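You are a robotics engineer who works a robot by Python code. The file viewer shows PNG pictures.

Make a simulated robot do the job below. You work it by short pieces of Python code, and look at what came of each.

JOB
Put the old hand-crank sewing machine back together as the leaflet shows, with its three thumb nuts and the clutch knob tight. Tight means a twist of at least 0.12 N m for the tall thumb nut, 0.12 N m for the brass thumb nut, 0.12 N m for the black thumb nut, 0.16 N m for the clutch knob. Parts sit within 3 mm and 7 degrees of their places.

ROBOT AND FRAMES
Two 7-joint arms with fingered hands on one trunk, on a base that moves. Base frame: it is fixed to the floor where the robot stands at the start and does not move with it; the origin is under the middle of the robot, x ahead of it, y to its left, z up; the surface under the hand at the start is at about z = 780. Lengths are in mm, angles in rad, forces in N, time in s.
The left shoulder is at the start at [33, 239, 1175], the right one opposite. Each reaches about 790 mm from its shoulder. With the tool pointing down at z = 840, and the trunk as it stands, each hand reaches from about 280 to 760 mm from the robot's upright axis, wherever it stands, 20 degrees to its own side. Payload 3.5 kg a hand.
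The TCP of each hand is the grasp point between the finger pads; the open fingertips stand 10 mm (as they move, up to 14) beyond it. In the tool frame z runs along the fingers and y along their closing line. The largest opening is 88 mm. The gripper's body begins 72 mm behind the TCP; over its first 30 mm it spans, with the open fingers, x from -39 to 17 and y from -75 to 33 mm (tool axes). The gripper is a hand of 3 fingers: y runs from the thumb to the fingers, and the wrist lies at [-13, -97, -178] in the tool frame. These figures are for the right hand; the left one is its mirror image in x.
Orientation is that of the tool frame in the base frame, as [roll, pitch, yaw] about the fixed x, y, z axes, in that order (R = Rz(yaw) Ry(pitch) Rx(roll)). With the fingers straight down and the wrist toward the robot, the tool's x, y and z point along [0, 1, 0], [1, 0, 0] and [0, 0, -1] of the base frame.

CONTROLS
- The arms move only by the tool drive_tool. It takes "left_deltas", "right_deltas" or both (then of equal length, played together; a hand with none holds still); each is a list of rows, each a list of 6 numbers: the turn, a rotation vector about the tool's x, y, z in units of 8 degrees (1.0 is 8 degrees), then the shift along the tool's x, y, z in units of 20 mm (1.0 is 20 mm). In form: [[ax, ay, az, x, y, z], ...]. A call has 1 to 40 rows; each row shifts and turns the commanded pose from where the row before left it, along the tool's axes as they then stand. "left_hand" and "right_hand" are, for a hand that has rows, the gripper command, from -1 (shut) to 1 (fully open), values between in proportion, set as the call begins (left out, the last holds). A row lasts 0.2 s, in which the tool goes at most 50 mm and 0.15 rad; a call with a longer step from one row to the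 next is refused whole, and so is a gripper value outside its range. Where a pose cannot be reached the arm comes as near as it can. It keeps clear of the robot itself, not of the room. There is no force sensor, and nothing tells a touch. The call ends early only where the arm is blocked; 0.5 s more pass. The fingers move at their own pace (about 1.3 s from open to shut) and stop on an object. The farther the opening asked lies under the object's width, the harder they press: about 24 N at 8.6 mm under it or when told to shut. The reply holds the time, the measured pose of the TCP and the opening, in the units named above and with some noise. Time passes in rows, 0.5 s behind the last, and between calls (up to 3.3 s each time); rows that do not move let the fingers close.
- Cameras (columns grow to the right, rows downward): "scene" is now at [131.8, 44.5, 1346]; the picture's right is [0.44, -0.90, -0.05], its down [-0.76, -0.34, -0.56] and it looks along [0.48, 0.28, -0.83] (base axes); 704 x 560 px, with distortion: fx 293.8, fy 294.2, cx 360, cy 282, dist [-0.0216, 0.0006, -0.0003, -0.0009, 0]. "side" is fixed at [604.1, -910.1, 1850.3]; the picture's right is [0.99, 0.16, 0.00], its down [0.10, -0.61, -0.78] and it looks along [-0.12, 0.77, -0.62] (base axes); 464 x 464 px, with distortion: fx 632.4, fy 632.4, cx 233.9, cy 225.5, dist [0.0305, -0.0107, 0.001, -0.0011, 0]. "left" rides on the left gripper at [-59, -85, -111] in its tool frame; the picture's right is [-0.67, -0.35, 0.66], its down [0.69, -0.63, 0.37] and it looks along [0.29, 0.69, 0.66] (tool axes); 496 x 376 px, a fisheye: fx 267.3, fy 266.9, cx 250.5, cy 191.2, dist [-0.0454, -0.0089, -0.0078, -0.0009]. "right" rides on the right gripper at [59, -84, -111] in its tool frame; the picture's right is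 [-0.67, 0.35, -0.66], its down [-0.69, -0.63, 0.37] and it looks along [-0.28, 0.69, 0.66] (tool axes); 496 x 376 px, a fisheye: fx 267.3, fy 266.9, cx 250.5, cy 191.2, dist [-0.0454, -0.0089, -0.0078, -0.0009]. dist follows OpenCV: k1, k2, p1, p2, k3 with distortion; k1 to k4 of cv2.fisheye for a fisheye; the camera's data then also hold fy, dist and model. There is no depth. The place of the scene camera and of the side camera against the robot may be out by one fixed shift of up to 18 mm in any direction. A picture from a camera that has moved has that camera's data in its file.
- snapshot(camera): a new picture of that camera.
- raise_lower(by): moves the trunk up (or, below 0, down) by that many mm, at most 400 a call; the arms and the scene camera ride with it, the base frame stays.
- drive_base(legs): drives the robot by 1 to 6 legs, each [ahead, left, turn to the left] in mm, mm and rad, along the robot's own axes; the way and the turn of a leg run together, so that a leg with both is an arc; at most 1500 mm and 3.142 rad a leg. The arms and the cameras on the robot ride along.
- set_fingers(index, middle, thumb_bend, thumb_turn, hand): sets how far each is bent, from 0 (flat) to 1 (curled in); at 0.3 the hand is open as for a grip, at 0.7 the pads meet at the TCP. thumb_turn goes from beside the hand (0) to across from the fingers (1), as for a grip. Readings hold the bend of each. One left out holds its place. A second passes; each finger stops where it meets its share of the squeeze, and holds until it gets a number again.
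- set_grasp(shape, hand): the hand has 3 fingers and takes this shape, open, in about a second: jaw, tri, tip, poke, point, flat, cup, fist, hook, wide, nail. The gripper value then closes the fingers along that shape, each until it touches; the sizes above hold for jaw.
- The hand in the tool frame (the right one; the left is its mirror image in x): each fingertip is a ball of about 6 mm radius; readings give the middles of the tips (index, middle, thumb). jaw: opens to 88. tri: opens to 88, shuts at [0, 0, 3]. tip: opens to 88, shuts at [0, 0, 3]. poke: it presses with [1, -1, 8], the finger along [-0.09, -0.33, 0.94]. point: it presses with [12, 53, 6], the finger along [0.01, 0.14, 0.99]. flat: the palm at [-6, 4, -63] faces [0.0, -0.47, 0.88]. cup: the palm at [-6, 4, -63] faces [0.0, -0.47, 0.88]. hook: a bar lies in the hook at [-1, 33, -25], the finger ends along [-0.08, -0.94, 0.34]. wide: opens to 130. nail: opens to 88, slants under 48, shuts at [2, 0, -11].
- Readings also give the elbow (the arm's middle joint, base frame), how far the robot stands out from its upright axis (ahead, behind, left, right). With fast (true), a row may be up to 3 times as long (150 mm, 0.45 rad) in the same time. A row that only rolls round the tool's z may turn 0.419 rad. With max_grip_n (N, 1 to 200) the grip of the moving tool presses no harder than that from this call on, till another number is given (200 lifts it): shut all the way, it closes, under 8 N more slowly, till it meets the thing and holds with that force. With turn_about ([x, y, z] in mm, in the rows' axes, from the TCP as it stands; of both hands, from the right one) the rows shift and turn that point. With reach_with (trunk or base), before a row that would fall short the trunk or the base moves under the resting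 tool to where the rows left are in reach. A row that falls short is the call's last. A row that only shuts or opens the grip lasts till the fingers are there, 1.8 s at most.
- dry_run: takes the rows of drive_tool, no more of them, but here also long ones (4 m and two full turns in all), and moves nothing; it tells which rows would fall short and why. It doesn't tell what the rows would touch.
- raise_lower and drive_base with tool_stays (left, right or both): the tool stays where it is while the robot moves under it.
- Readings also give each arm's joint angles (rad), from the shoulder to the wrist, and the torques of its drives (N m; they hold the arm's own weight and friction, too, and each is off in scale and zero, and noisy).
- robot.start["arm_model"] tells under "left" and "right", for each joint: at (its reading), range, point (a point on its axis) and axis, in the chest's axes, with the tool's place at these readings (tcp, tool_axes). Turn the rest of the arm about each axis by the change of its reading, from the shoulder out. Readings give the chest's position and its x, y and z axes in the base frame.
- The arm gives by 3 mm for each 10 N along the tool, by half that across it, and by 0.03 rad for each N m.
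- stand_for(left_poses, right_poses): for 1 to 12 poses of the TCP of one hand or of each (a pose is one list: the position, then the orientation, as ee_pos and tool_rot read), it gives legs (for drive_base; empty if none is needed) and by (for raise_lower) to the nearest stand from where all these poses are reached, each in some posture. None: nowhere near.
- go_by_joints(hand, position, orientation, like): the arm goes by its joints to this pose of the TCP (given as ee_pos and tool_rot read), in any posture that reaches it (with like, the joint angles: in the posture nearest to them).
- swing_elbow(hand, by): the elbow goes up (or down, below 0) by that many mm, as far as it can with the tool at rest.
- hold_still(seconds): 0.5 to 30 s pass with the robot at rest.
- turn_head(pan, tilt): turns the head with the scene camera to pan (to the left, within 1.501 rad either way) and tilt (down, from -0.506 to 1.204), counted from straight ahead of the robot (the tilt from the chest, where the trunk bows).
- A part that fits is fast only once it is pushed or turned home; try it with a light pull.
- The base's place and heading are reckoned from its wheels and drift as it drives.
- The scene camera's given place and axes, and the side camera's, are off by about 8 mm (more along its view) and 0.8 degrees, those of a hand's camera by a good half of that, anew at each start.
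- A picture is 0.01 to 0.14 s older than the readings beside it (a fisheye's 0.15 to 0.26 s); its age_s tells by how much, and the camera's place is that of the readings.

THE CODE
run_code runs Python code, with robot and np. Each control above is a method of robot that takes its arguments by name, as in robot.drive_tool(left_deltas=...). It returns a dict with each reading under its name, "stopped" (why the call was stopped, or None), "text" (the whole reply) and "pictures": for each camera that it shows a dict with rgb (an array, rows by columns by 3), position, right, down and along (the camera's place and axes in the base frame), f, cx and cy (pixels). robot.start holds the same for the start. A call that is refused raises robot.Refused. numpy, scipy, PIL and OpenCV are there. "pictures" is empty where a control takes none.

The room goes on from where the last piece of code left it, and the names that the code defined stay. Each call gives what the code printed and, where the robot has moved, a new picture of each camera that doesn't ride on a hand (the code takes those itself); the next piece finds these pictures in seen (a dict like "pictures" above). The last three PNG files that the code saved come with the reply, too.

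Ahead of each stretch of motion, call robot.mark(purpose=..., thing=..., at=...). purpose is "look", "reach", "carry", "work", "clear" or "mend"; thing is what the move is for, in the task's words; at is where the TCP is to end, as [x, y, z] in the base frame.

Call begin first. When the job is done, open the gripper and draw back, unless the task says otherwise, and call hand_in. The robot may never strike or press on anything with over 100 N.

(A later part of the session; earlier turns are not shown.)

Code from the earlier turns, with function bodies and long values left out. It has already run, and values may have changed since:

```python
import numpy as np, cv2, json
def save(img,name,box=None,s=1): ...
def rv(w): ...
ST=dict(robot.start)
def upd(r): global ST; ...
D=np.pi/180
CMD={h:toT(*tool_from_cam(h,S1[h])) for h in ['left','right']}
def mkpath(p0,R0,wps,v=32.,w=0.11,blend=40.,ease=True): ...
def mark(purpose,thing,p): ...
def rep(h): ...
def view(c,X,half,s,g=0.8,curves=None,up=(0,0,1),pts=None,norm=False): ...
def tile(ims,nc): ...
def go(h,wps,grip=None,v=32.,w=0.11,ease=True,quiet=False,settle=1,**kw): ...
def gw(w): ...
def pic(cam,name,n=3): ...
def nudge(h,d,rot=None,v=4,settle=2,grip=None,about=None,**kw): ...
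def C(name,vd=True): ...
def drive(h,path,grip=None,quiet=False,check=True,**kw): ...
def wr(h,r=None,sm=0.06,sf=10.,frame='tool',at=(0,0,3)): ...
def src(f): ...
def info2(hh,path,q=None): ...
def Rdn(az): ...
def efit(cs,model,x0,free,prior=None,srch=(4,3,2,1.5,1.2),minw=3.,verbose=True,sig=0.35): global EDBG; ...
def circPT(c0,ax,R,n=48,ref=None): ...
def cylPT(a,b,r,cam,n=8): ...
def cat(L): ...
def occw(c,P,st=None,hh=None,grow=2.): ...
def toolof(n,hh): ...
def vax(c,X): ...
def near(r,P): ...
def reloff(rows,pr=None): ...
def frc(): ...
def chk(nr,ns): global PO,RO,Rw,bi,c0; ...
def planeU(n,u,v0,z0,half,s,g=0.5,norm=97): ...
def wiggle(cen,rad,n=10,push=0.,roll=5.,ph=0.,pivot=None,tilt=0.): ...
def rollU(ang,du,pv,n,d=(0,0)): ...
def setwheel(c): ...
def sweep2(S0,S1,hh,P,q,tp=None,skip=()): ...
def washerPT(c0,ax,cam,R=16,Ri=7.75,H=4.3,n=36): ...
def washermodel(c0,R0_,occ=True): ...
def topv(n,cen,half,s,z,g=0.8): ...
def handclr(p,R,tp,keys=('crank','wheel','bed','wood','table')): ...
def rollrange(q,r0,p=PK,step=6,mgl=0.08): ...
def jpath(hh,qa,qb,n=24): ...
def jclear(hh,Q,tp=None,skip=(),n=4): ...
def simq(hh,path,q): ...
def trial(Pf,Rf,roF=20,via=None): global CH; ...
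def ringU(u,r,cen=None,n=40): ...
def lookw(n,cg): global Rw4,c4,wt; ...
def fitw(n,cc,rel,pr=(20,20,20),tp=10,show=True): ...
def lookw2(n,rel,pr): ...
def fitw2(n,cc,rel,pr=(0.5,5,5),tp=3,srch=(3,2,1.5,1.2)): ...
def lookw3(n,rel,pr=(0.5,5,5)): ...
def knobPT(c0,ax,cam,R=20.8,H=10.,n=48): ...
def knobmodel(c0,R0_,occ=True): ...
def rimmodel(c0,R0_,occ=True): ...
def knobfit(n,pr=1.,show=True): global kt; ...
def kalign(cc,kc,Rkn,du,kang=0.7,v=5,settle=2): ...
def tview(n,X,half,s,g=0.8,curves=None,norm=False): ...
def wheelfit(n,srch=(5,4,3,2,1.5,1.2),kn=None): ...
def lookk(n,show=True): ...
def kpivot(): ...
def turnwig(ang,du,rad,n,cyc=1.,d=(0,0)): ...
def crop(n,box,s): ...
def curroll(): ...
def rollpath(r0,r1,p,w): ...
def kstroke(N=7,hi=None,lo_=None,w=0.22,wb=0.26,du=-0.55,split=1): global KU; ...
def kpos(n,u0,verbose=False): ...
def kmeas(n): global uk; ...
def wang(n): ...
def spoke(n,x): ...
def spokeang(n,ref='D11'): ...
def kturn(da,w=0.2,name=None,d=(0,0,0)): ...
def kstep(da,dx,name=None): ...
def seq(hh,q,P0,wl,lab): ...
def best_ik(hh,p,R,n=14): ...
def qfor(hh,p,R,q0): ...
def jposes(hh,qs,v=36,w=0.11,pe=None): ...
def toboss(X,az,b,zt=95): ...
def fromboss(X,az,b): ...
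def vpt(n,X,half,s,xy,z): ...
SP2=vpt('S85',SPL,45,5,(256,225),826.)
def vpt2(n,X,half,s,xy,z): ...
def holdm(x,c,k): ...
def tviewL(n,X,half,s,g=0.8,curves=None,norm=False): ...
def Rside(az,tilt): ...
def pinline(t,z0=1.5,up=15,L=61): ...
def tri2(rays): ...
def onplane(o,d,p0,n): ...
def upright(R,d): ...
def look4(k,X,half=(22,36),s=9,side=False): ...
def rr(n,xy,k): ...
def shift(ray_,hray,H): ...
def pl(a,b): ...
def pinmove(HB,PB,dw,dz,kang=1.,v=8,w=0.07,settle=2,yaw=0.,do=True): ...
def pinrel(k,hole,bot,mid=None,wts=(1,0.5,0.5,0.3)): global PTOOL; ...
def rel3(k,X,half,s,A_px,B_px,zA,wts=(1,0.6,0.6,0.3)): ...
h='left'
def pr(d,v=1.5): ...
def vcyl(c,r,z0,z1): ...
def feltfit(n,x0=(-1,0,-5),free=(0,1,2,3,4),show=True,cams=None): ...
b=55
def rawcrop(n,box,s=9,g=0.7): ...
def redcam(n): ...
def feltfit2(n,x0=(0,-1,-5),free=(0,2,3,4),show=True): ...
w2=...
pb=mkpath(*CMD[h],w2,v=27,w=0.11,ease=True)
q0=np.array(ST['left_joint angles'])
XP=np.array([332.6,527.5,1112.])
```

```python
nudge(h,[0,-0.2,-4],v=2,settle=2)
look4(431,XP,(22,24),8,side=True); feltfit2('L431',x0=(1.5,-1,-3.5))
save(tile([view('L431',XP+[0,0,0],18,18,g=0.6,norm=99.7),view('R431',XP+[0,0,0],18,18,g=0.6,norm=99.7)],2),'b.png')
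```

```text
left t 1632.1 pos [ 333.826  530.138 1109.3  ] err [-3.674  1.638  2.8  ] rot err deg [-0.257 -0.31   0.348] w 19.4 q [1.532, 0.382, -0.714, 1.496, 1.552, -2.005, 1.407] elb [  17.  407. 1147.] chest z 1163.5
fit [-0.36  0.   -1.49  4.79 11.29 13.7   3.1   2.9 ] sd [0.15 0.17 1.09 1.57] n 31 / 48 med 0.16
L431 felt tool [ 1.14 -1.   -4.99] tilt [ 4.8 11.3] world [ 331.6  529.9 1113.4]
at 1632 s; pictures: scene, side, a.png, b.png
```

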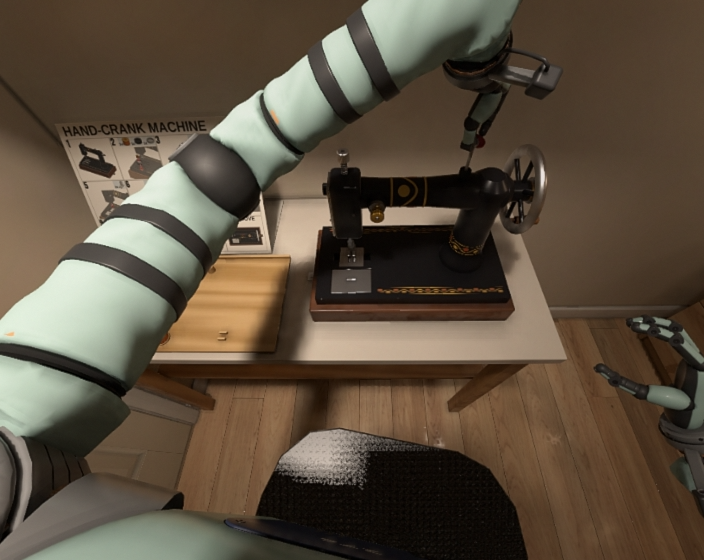

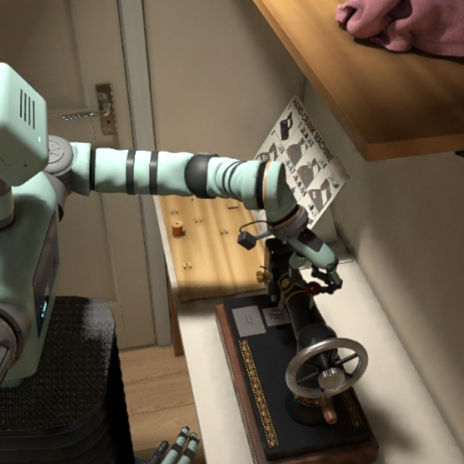

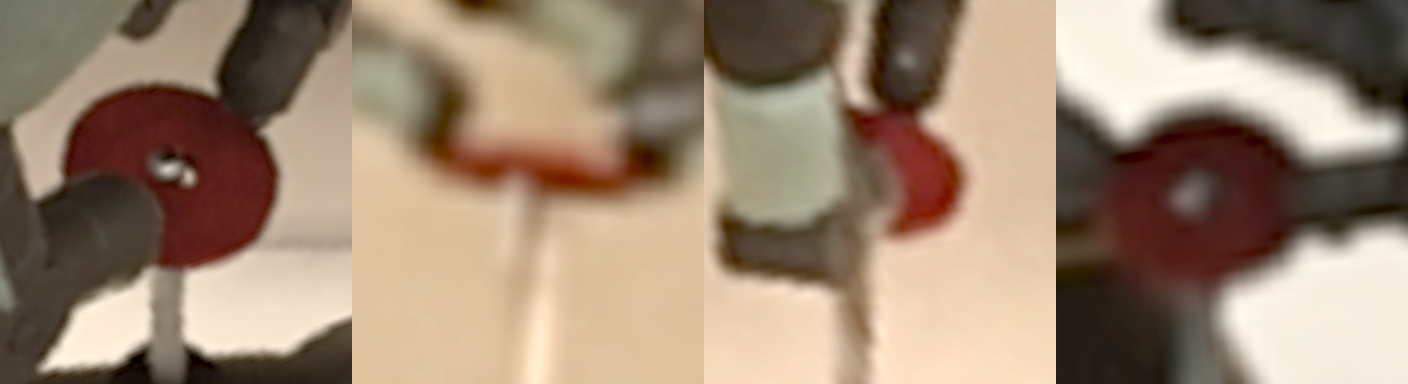

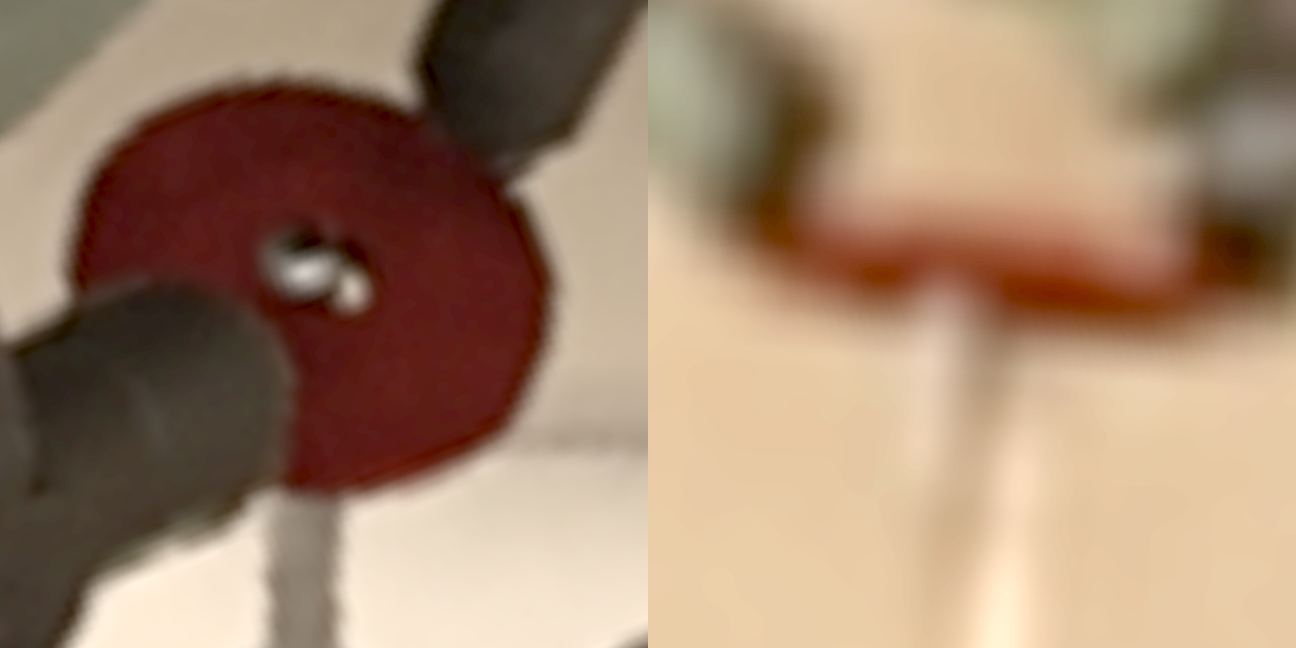

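```python
nudge(h,[-0.9,-0.3,-1],v=1.5,settle=0); nudge(h,[0,0,-4],v=2,settle=2); print(ST['left_fingertips'],wr(h))
look4(432,XP,(22,24),8,side=True); feltfit2('L432',x0=(1.2,-1,-5))
save(tile([view('L432',XP+[0,0,-3],18,18,g=0.6,norm=99.7),view('R432',XP+[0,0,-3],18,18,g=0.6,norm=99.7)],2),'b.png')
```

```text
left t 1632.8 pos [ 332.363  529.938 1107.7  ] err [-4.237  1.738  2.2  ] rot err deg [-0.201 -0.349  0.348] w 19.4 q [1.529, 0.386, -0.714, 1.501, 1.552, -2.005, 1.407] elb [  19.  409. 1148.] chest z 1163.5
left t 1633.6 pos [ 332.737  530.652 1104.6  ] err [-3.863  2.452  3.1  ] rot err deg [-0.201 -0.349  0.348] w 19.3 q [1.522, 0.386, -0.717, 1.506, 1.543, -2.0, 1.405] elb [  15.  410. 1147.] chest z 1163.5
[[-1.5, 15.6, -10.0], [8.8, -1.3, -48.3], [-2.3, -18.1, -11.2]] (array([-0.1,  0.1, -0.1]), array([-0.026,  0.006, -0.034]), 0.061)
fit [ 0.    0.    0.73  3.04  7.37 13.7   3.1   2.9 ] sd [0.16 0.18 1.3  1.56] n 32 / 48 med 0.19
L432 felt tool [ 1.2  -1.   -4.27] tilt [3.  7.4] world [ 330.7  530.2 1108.3]
at 1634 s; pictures: scene, side, a.png, b.png
```

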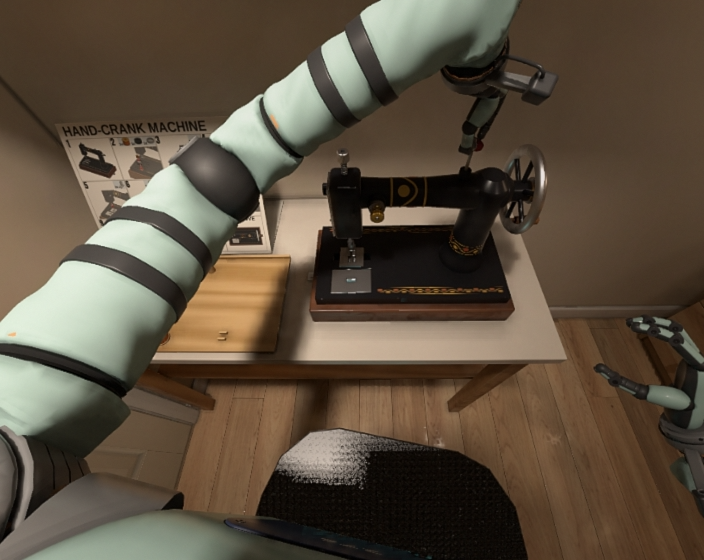

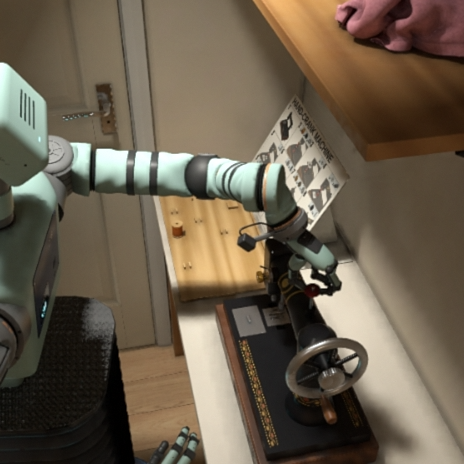

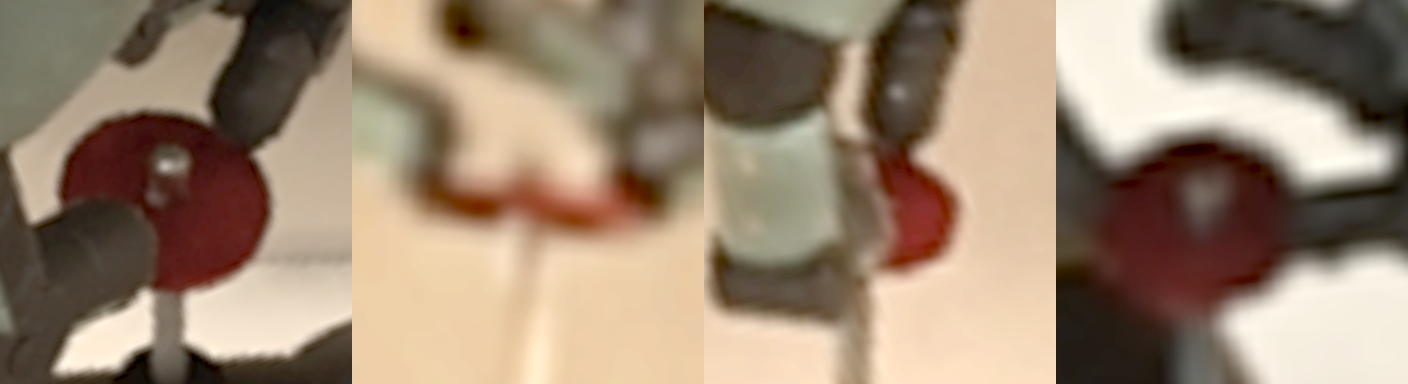

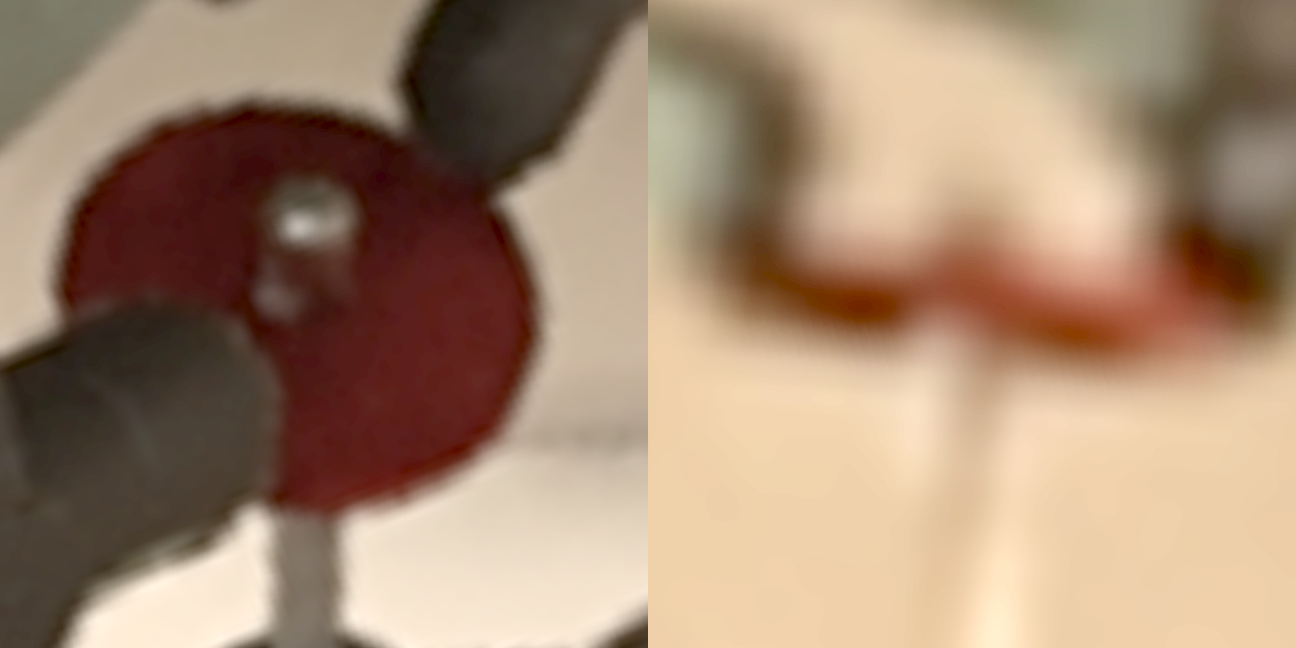

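```python
nudge(h,[0.3,-0.3,-34],v=5,settle=2); print(ST['left_fingertips'],wr(h))
XB=np.array([332.6,527.5,1085.])
look4(433,XB,(24,38),7,side=True); feltfit2('L433',x0=(1.2,-1,-4.5))
```

```text
left t 1635.5 pos [ 333.37   529.775 1069.7  ] err [-3.53   1.875  2.2  ] rot err deg [-0.257 -0.31   0.348] w 19.3 q [1.45, 0.38, -0.745, 1.541, 1.466, -1.944, 1.391] elb [  12.  406. 1125.] chest z 1163.5
[[-1.5, 15.6, -10.0], [8.8, -1.3, -48.3], [-2.3, -18.1, -11.2]] (array([ 0.6, -0.1, -0.3]), array([-0.024, -0.   , -0.107]), 0.061)
fit [-0.06  0.    2.07 -7.31 11.22 13.7   3.1   2.9 ] sd [0.19 0.22 2.09 2.51] n 24 / 48 med 0.32
L433 felt tool [ 1.14 -1.   -2.43] tilt [-7.3 11.2] world [ 332.2  530.2 1072.8]
at 1636 s; pictures: scene, side, a.png
```

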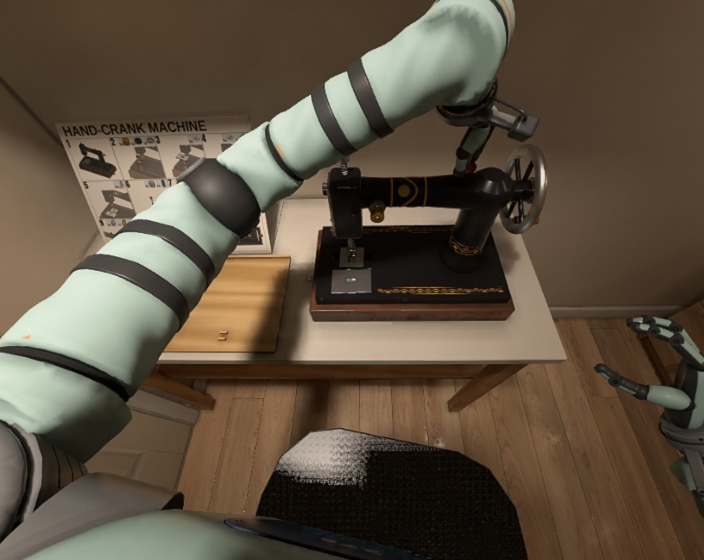

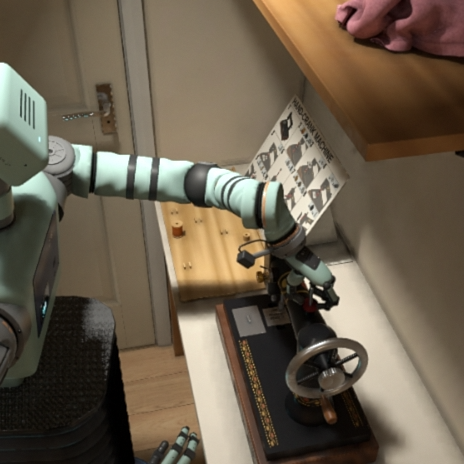

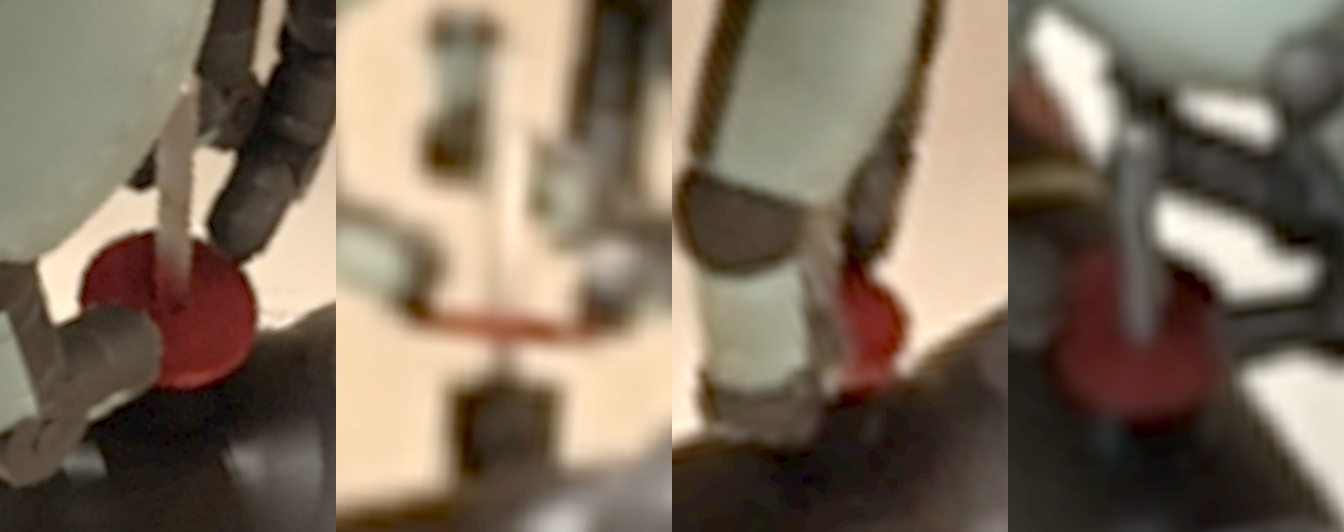

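```python
nudge(h,[0,0,-4],v=2,settle=1)
mark('clear','red felt',CMD[h][0]+[0,0,70])
pc,Rc=CMD[h]
drive(h,[(pc,Rc)]+[(pc+Rc@np.array([s,0,0]),Rc) for s in (0.7,1.5,2.5,2.5,2.5)],grip=gw(36)); print(ST['left_fingertips'])
look4(434,XB,(24,38),7,side=True)
```

```text
left t 1636.2 pos [ 334.459  529.26  1065.8  ] err [-2.441  1.36   2.3  ] rot err deg [-0.201 -0.349  0.348] w 19.3 q [1.443, 0.379, -0.749, 1.545, 1.459, -1.939, 1.391] elb [  13.  404. 1122.] chest z 1163.5
left t 1638.4 pos [ 330.513  531.271 1065.5  ] err [-4.339  1.937  2.   ] rot err deg [-0.257 -0.31   0.348] w 37.6 q [1.44, 0.386, -0.747, 1.548, 1.459, -1.937, 1.386] elb [  10.  405. 1121.] chest z 1163.5
[[-0.7, 24.4, -11.2], [7.8, -3.2, -40.2], [-1.0, -26.4, -10.9]]
at 1638 s; pictures: scene, side, a.png
```

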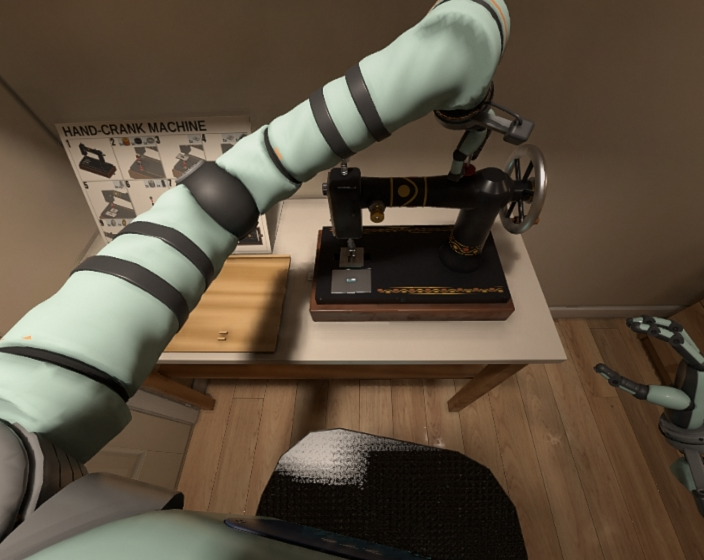

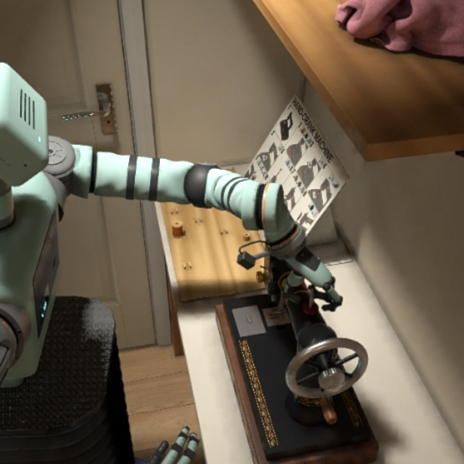

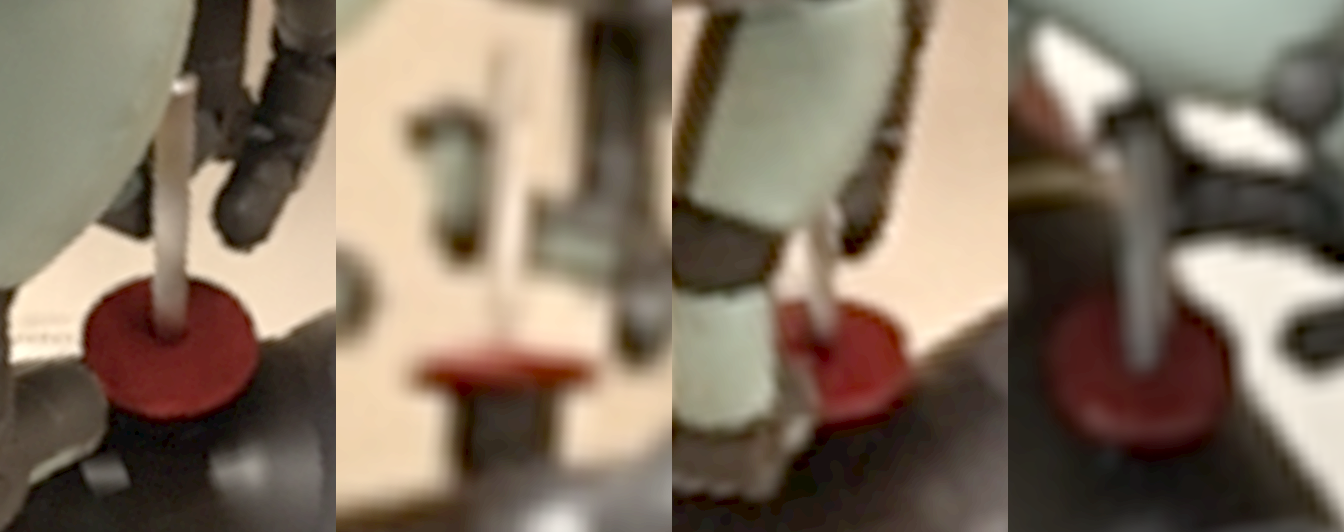

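```python
az=85; XS=SP2+[0,-2,40]; p0,R0=CMD[h]; q0=np.array(ST['left_joint angles'])
wps=[(p0+[0,0,55],R0),(p0+[-10,2,85],R0),(np.array([270,540,1165.]),Rdn(58)),(np.array([145,555,1165.]),Rdn(64)),(np.array([10,545,1115.]),Rdn(71)),(np.array([-120,490,990.]),Rdn(78)),(XS+[15,15,30],Rdn(az)),(XS,Rdn(az))]
path=mkpath(p0,R0,wps,v=32,w=0.11,ease=True); q1=info2(h,path,q0); jclear(h,simq(h,path,q0)[5:],None,n=6)
pa=mkpath(XS,Rdn(az),[(SP2+[0,0,-14],Rdn(az))],v=10,w=0.1,ease=True); q2=info2(h,pa,q1)
w3=[(SP2+[0,0,50],Rdn(az)),(np.array([-120,490,1000.]),Rdn(78)),(np.array([10,545,1130.]),Rdn(71)),(np.array([145,555,1180.]),Rdn(64)),(np.array([280,538,1175.]),Rdn(57)),(np.array([337,528,1158.]),Rdn(55))]
pb=mkpath(*pa[-1],w3,v=32,w=0.11,ease=True); info2(h,pb,q2); jclear(h,simq(h,pb,q2)[5:],None,n=6)
print(np.array([p for p,_ in path[:8]]).round(1))
```

```text
left 28 ok True [-0.39  0.63  0.68  2.17  1.41 -1.55  0.37] mg 0.27 (row 23, q4) maxdq 0.15 elb [-247.    7.  956.] wr [-270.  279. 1044.]
jclear [('spool', (45, 'index', 22)), ('tallnut', (69, 'thumb', 4)), ('topstud', (77, 'thumb', 4)), ('tray', (83, 'thumb', 22)), ('spin', (85, 'index', 0)), ('table', (88, 'thumb', 22))]
left 8 ok True [-0.36  0.52  0.61  2.07  1.28 -1.45  0.2 ] mg 0.35 (row 0, q4) maxdq 0.03 elb [-217.    5.  930.] wr [-270.  281.  990.]
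left 28 ok True [ 1.66  0.41 -0.73  1.42  1.66 -2.02  1.4 ] mg 0.28 (row 5, q4) maxdq 0.16 elb [  27.  408. 1193.] wr [ 271.  456. 1336.]
jclear [('spin', (53, 'thumb', 22)), ('tallnut', (83, 'thumb', 14)), ('shelf', (87, 'wrist', 16)), ('topstud', (92, 'thumb', 14)), ('wheel', (93, 'index', 22)), ('boss', (98, 'thumb', 22))]
[[ 334.9  529.3 1071.8]
 [ 334.6  529.4 1094.6]
 [ 330.3  530.2 1124.9]
 [ 314.5  532.9 1147.1]
 [ 287.9  537.1 1159.1]
 [ 257.4  541.4 1164. ]
 [ 226.2  545.3 1165. ]
 [ 194.9  549.  1165. ]]
at 1638 s; pictures: none, as the robot has not moved
```

```python
mark('reach','spool',SP2+[0,0,-12])
go(h,wps,v=32,w=0.11)
upd(robot.set_grasp(shape='tri',hand='left')); rep(h); print(ST['left_fingertips'])
pic('left','L435',5); pic('scene','S435',6); pic('right','R435',8); pic('side','D435',8)
XM=SP2+[0,0,-19]
save(tile([view('L435',XM,36,8),view('S435',XM,36,8),view('D435',XM,36,8)],3),'a.png')
save(tile([view(n,XB,(24,38),8,norm=99.7,g=0.6) for n in ['R435','S435','D435']],3),'b.png')
```

```text
left t 1645.2 pos [-251.203  376.492  868.   ] err [-2.031  1.974  2.   ] rot err deg [ 0.118 -0.355  0.085] w 37.6 q [-0.346, 0.583, 0.714, 2.182, 1.431, -1.641, 0.368] elb [-233.   14.  940.] chest z 1162.8
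left t 1646.1 pos [-251.332  376.433  868.   ] err [-2.16   1.916  2.   ] rot err deg [ 0.118 -0.355  0.085] w 80.9 q [-0.346, 0.583, 0.714, 2.18, 1.431, -1.641, 0.368] elb [-233.   14.  940.] chest z 1162.8
[[-6.8, 48.6, 3.5], [7.9, 44.4, 3.2], [-0.5, -49.0, 2.3]]
at 1646 s; pictures: scene, side, a.png, b.png
```

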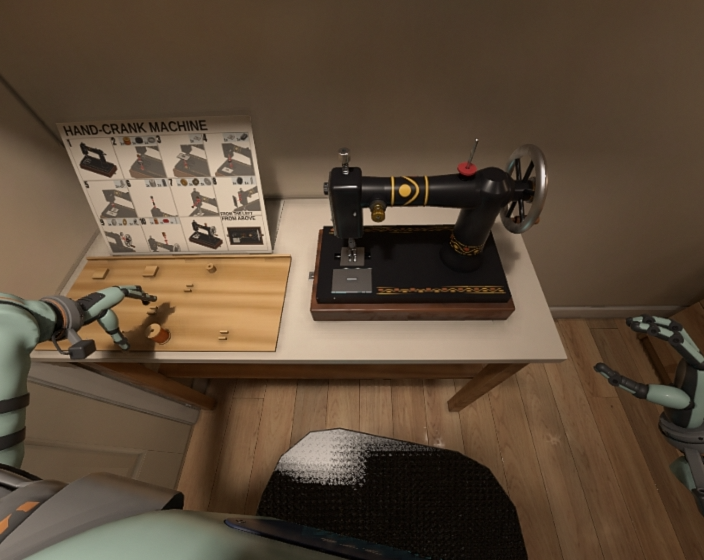

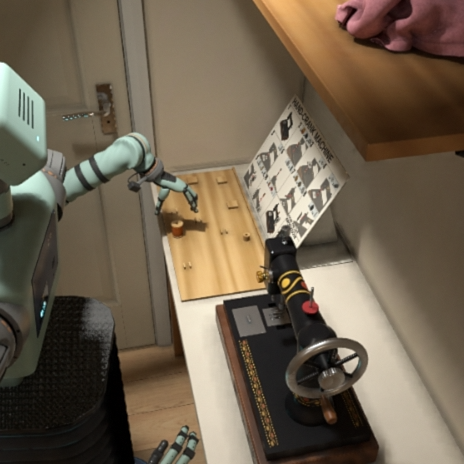

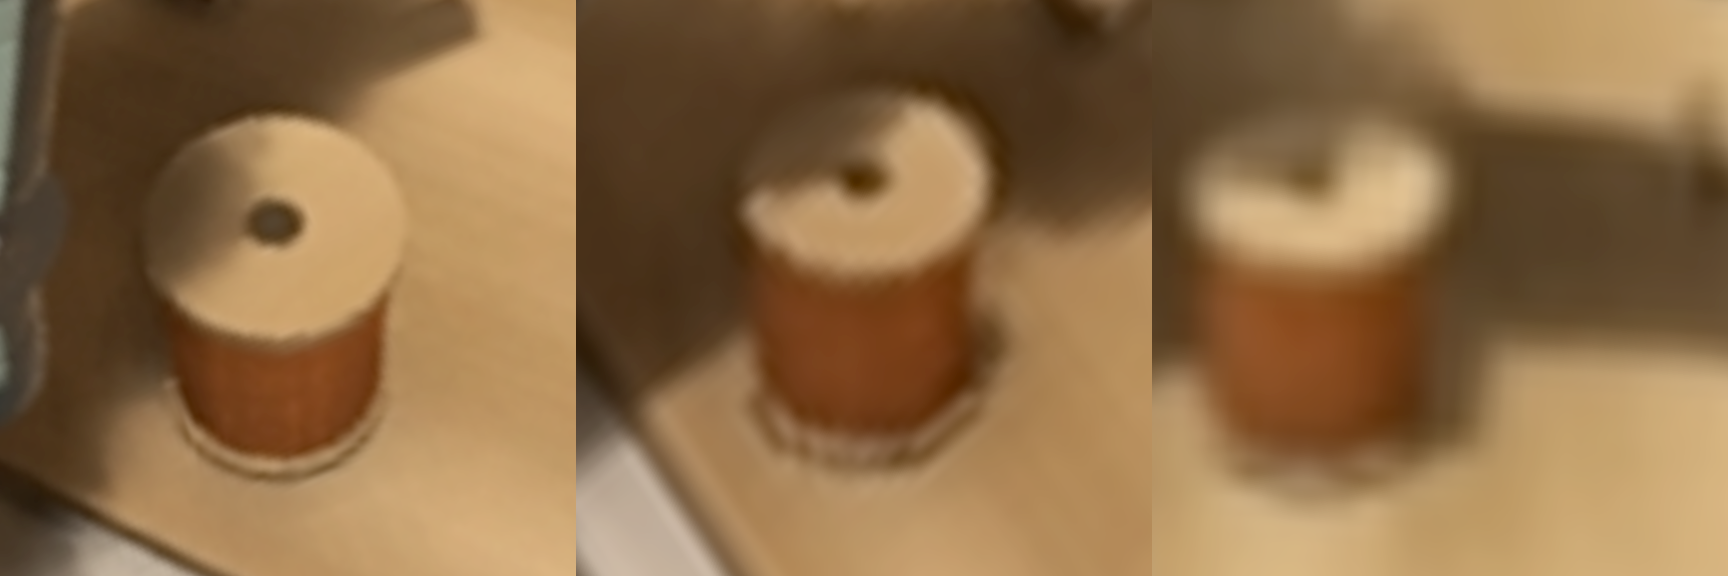

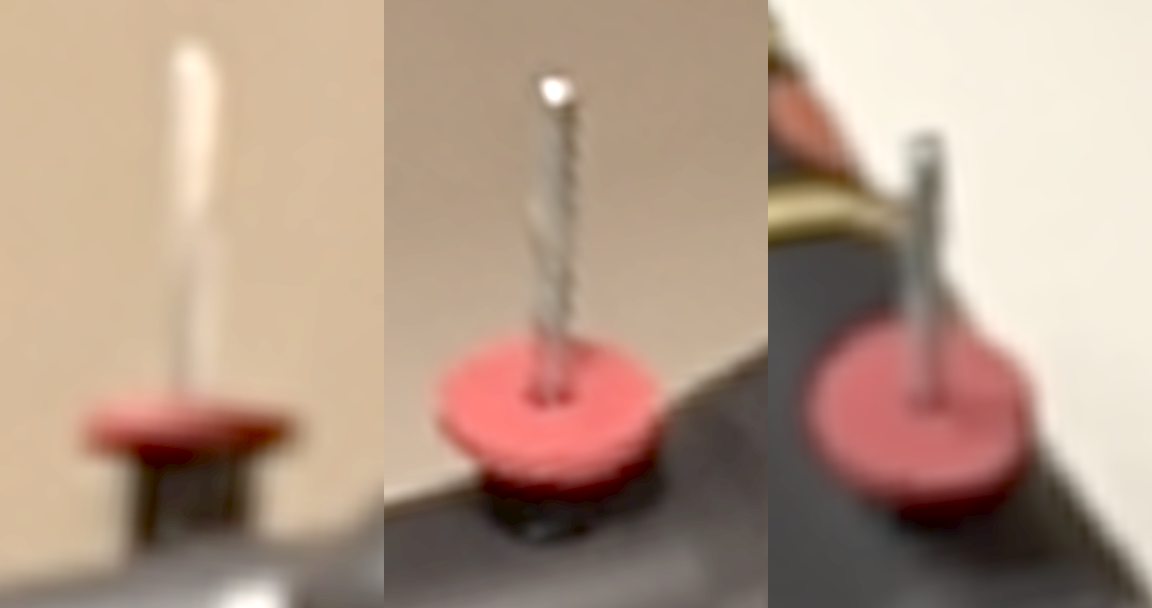

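```python
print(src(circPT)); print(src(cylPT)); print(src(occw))
def spoolPT(top,ax,cam,R=15.5,Ri=3.3,H=38,Rt_=14.3,tf=2.,n=40):
    # ax points from bottom to top
    d=cam-top; above=d@ax>0; d=d-ax*(d@ax); d/=np.linalg.norm(d); L=[]
    P,T,er=circPT(top,ax,R,n,ref=d); k=er@d<0.1; L.append((P[k],T[k]))
    P,T,er=circPT(top,ax,Ri,14,ref=d); L.append((P,T))
    P,T,er=circPT(top-ax*tf,ax,R,n,ref=d); k=er@d>0.35; L.append((P[k],T[k]))
    P,T,er=circPT(top-ax*(H-tf),ax,Rt_,n,ref=d); k=er@d>0.35; L.append((P[k],T[k]))
    e=np.cross(ax,d); dd=np.linalg.norm((cam-top)-ax*((cam-top)@ax)); s=Rt_/dd
    for sg in (-1,1):
        zz=np.linspace(0.45*H,H-5,6); P=top+Rt_*(sg*e*np.sqrt(1-s*s)+d*s)-np.outer(zz,ax); L.append((P,np.tile(ax,(6,1))))
    return cat(L)
def spoolmodel(c0,R0_,occ=True):
    # x=[dx,dy,dz,tx,ty,R,Ri,H,Rthread,tf]; R0_ z axis = up
    def m(x,c,k):
        P,T=spoolPT(c0+R0_@x[:3],(R0_@rv(np.r_[x[3:5],0]*D))[:,2],c['position'],*x[5:10]); return P,T,(occw(c,P,grow=0.5) if occ else np.ones(len(P)))
    return m
c0=np.array([-250.5,375.5,824.]); m=spoolmodel(c0,np.eye(3),occ=False)
x=np.array([0,0,0,0,0,14.8,3.2,36,14,2.])
P,T,w=m(x,C('L435'),0); im0=view('L435',XM,32,10,curves=[P])
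x=efit([C('L435')],m,x,[0,1,5,6,7,8,9],prior=[5,5,1,1,1,2,1,4,2,1],srch=(5,4,3,2,1.5,1.2))
P,T,w=m(x,C('L435'),0); save(tile([im0,view('L435',XM,32,10,curves=[P])],2),'a.png'); print(C('L435')['position'])
```

```text
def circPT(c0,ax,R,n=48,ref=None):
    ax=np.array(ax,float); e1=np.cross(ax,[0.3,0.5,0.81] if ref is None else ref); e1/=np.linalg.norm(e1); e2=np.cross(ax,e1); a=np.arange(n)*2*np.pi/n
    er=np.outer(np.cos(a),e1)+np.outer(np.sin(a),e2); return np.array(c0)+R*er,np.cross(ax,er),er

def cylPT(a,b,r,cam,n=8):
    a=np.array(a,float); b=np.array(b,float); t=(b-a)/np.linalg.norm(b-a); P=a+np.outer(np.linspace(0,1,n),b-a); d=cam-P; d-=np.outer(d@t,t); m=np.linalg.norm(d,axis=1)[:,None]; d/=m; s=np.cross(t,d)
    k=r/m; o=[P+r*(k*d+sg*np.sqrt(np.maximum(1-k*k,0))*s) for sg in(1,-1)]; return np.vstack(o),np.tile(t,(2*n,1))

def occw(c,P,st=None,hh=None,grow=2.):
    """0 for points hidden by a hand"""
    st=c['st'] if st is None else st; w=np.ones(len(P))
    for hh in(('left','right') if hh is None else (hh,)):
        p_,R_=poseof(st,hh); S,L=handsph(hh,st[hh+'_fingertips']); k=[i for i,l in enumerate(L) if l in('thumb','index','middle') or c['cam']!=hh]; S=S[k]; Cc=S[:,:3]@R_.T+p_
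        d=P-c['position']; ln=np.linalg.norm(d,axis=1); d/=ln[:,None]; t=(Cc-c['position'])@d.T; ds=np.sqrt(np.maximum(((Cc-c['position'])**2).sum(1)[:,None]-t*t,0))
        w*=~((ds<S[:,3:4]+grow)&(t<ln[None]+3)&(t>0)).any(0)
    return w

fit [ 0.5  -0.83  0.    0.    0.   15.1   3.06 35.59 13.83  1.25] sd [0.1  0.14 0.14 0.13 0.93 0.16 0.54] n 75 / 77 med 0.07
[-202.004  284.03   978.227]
at 1646 s; pictures: a.png
```

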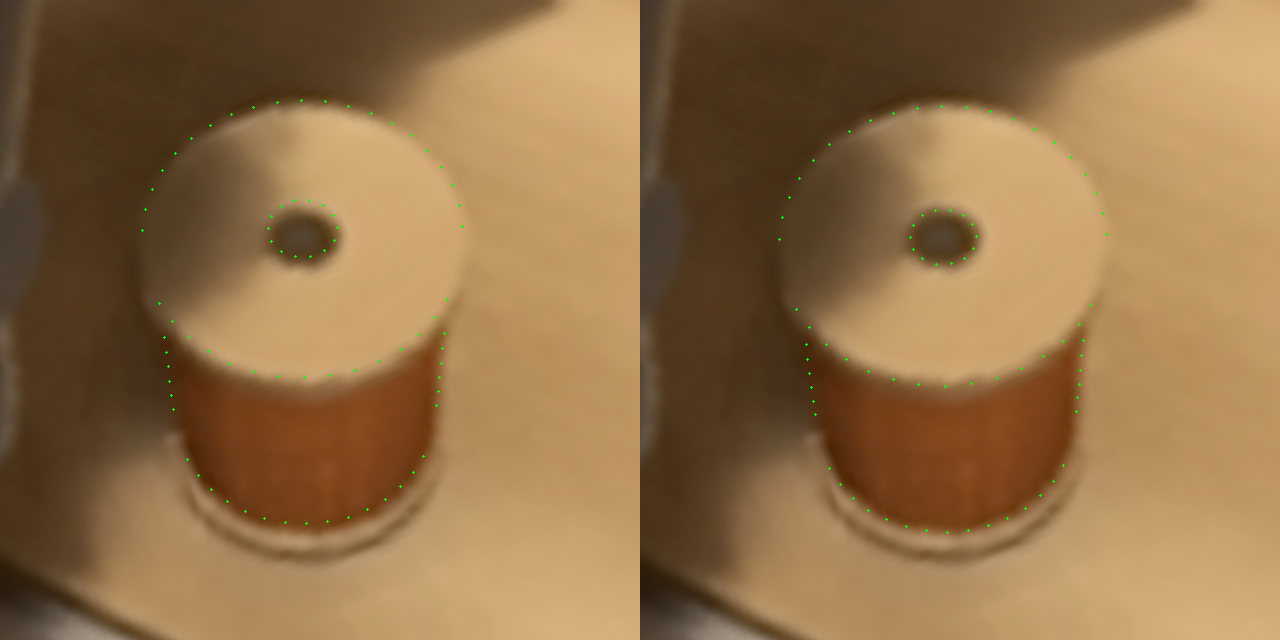

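```python
def spoolPT(top,ax,cam,R=15.,Ri=3.2,H=37.3,Rt_=13.7,tf=3.,n=40):
    d=cam-top; d=d-ax*(d@ax); d/=np.linalg.norm(d); L=[]
    P,T,er=circPT(top,ax,R,n,ref=d); L.append((P,T))
    P,T,er=circPT(top,ax,Ri,14,ref=d); L.append((P,T))
    P,T,er=circPT(top-ax*(H-tf),ax,Rt_,n,ref=d); k=er@d>0.35; L.append((P[k],T[k]))
    L.append(cylPT(top-ax*0.5*H,top-ax*(H-6),Rt_,cam,6))
    return cat(L)
c0=np.array([-249.8,374.3,824.8]); m=spoolmodel(c0,np.eye(3),occ=False)
xs=efit([C('L435')],m,[0,0,0,0,0,15,3.2,37.3,13.7,3.],[0,1,5,6,7,8],prior=[5,5,1,1,1,2,1,4,2,1],srch=(3,2,1.5,1.2))
SP3=c0+xs[:3]; print(SP3)
R=Rdn(az); go(h,[(np.r_[SP3[:2]+[2,-1.5],835.],R),(np.r_[SP3[:2]+[2,-1.5],811.5],R)],grip=gw(50),v=10,settle=3,max_grip_n=8)
print(ST['left_fingertips'])
pic('left','L436',5)
def spoolfit(n,x0,free=(0,1,2),show=True,tilt=(0,0),cams=None,**kw):
    p,Rm=toolof(n,'left'); Ru=Rm@np.diag([1,-1,-1.]); c0=p+Rm@np.array(x0,float); m=spoolmodel(c0,Ru,occ=True)
    x=efit([C(n)],m,np.r_[0,0,0,tilt,xs[5:]],free,prior=[5,5,3,8,8,1,1,1,1,1],**kw); P,T,w=m(x,C(n),0)
    top=c0+Ru@x[:3]; ax=(Ru@rv(np.r_[x[3:5],0]*D))[:,2]; bot=top-ax*xs[7]
    print(n,'top tool',(Rm.T@(top-p)).round(2),'bot tool',(Rm.T@(bot-p)).round(2),'tilt',x[3:5].round(1),'world top',top.round(1),'bot',bot.round(1))
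    if show: save(tile([view(n,top-ax*18,36,9,g=0.7),view(n,top-ax*18,36,9,g=0.7,curves=[P[w>0]])],2),'b.png')
    return top,bot,x
p,Rm=toolof('L436','left'); spoolfit('L436',Rm.T@(SP3-p))
```

```text
fit [ 0.14 -0.33  0.    0.    0.   15.22  3.05 36.77 13.72  3.  ] sd [0.09 0.1  0.09 0.12 0.56 0.15] n 80 / 81 med 0.07
[-249.663  373.975  824.8  ]
left t 1648.5 pos [-248.228  373.03   810.3  ] err [-0.565  0.555 -1.2  ] rot err deg [ 0.118 -0.355  0.085] w 51.2 q [-0.326, 0.445, 0.653, 2.093, 1.288, -1.525, 0.183] elb [-200.    8.  914.] chest z 1162.3
[[-7.4, 31.2, 3.0], [7.4, 32.0, 3.6], [0.5, -33.1, 3.3]]
fit [ 1.08 -0.42 -0.35  0.    0.   15.22  3.05 36.77 13.72  3.  ] sd [0.21 0.38 0.44] n 57 / 81 med 0.17
L436 top tool [  0.54   1.27 -15.71] bot tool [ 0.54  1.27 21.06] tilt [0. 0.] world top [-250.7  374.5  824.5] bot [-250.5  374.6  787.7]
at 1649 s; pictures: scene, side, b.png
```

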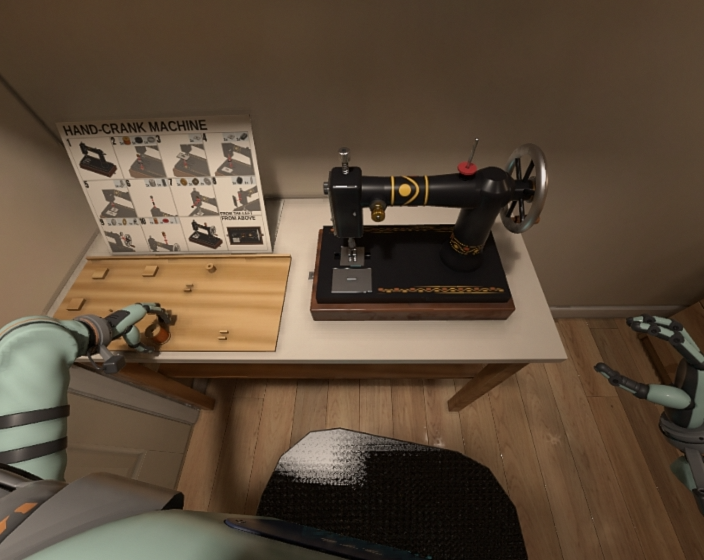

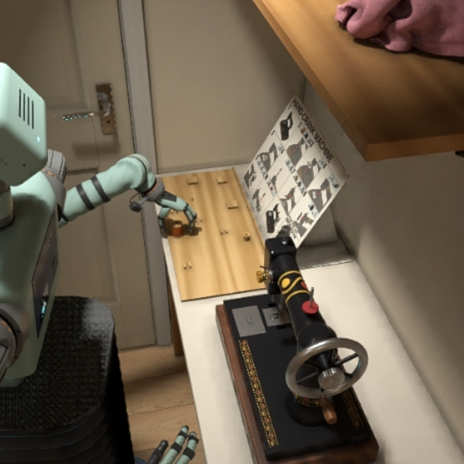

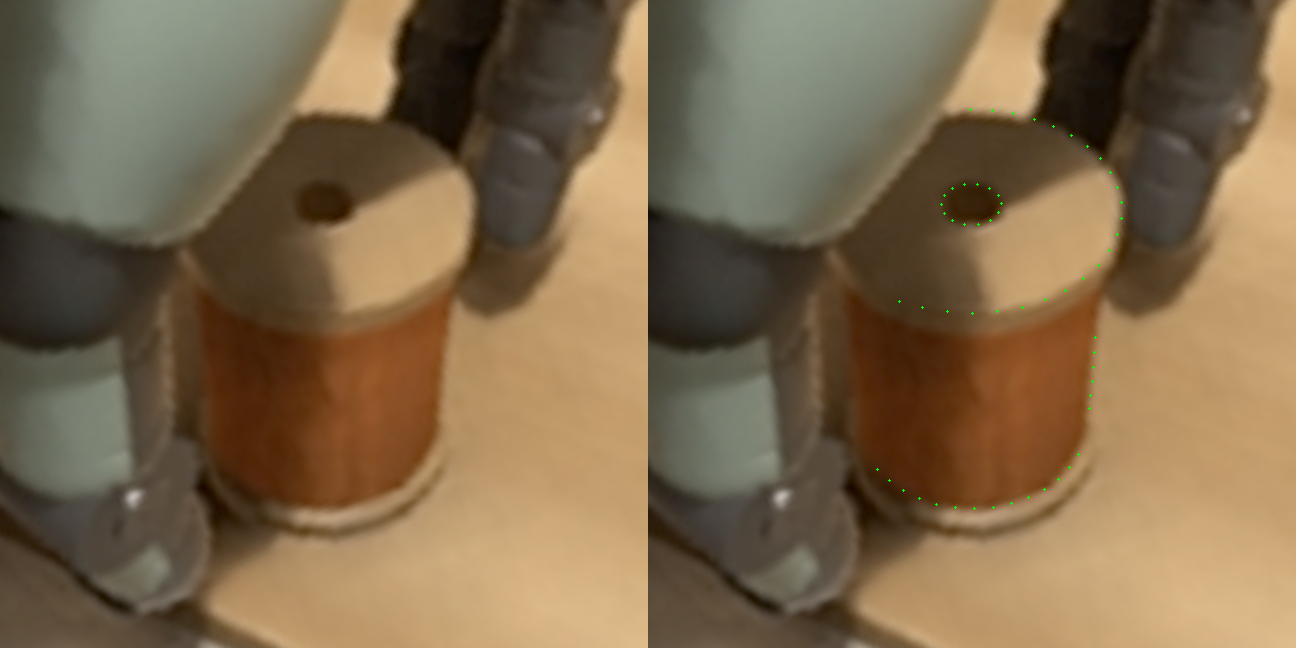

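```python
drive(h,[CMD[h]]*7,grip=-1,max_grip_n=8); print(ST['left_fingertips'])
mark('carry','spool',np.array([333,529,1092.]))
nudge(h,[0,0,30],v=10,settle=2); print(ST['left_fingertips'])
pic('left','L437',5); spoolfit('L437',(0.3,0.5,-15.7),free=(0,1,2,3,4))
```

```text
left t 1651.1 pos [-248.228  373.03   810.3  ] err [-0.565  0.555 -1.2  ] rot err deg [ 0.118 -0.355  0.085] w 20.6 q [-0.326, 0.445, 0.653, 2.094, 1.288, -1.525, 0.183] elb [-200.    8.  914.] chest z 1162.3
[[-6.7, 15.8, 4.1], [8.0, 16.2, 3.3], [-0.8, -19.1, 1.9]]
left t 1652.2 pos [-249.035  372.584  841.6  ] err [-1.372  0.11   0.1  ] rot err deg [ 0.118 -0.355  0.085] w 20.6 q [-0.349, 0.518, 0.681, 2.152, 1.361, -1.58, 0.284] elb [-220.    8.  927.] chest z 1162.3
[[-6.7, 15.8, 4.1], [8.0, 16.2, 3.3], [-0.8, -19.1, 1.9]]
fit [ 1.01  1.24  0.5   1.75 -0.02 15.22  3.05 36.77 13.72  3.  ] sd [0.28 0.53 0.58 0.53 0.33] n 47 / 81 med 0.08
L437 top tool [  1.31  -0.74 -16.2 ] bot tool [ 1.32 -1.86 20.55] tilt [ 1.7 -0. ] world top [-251.8  371.8  856. ] bot [-251.7  370.7  819.3]
at 1652 s; pictures: scene, side, b.png
```

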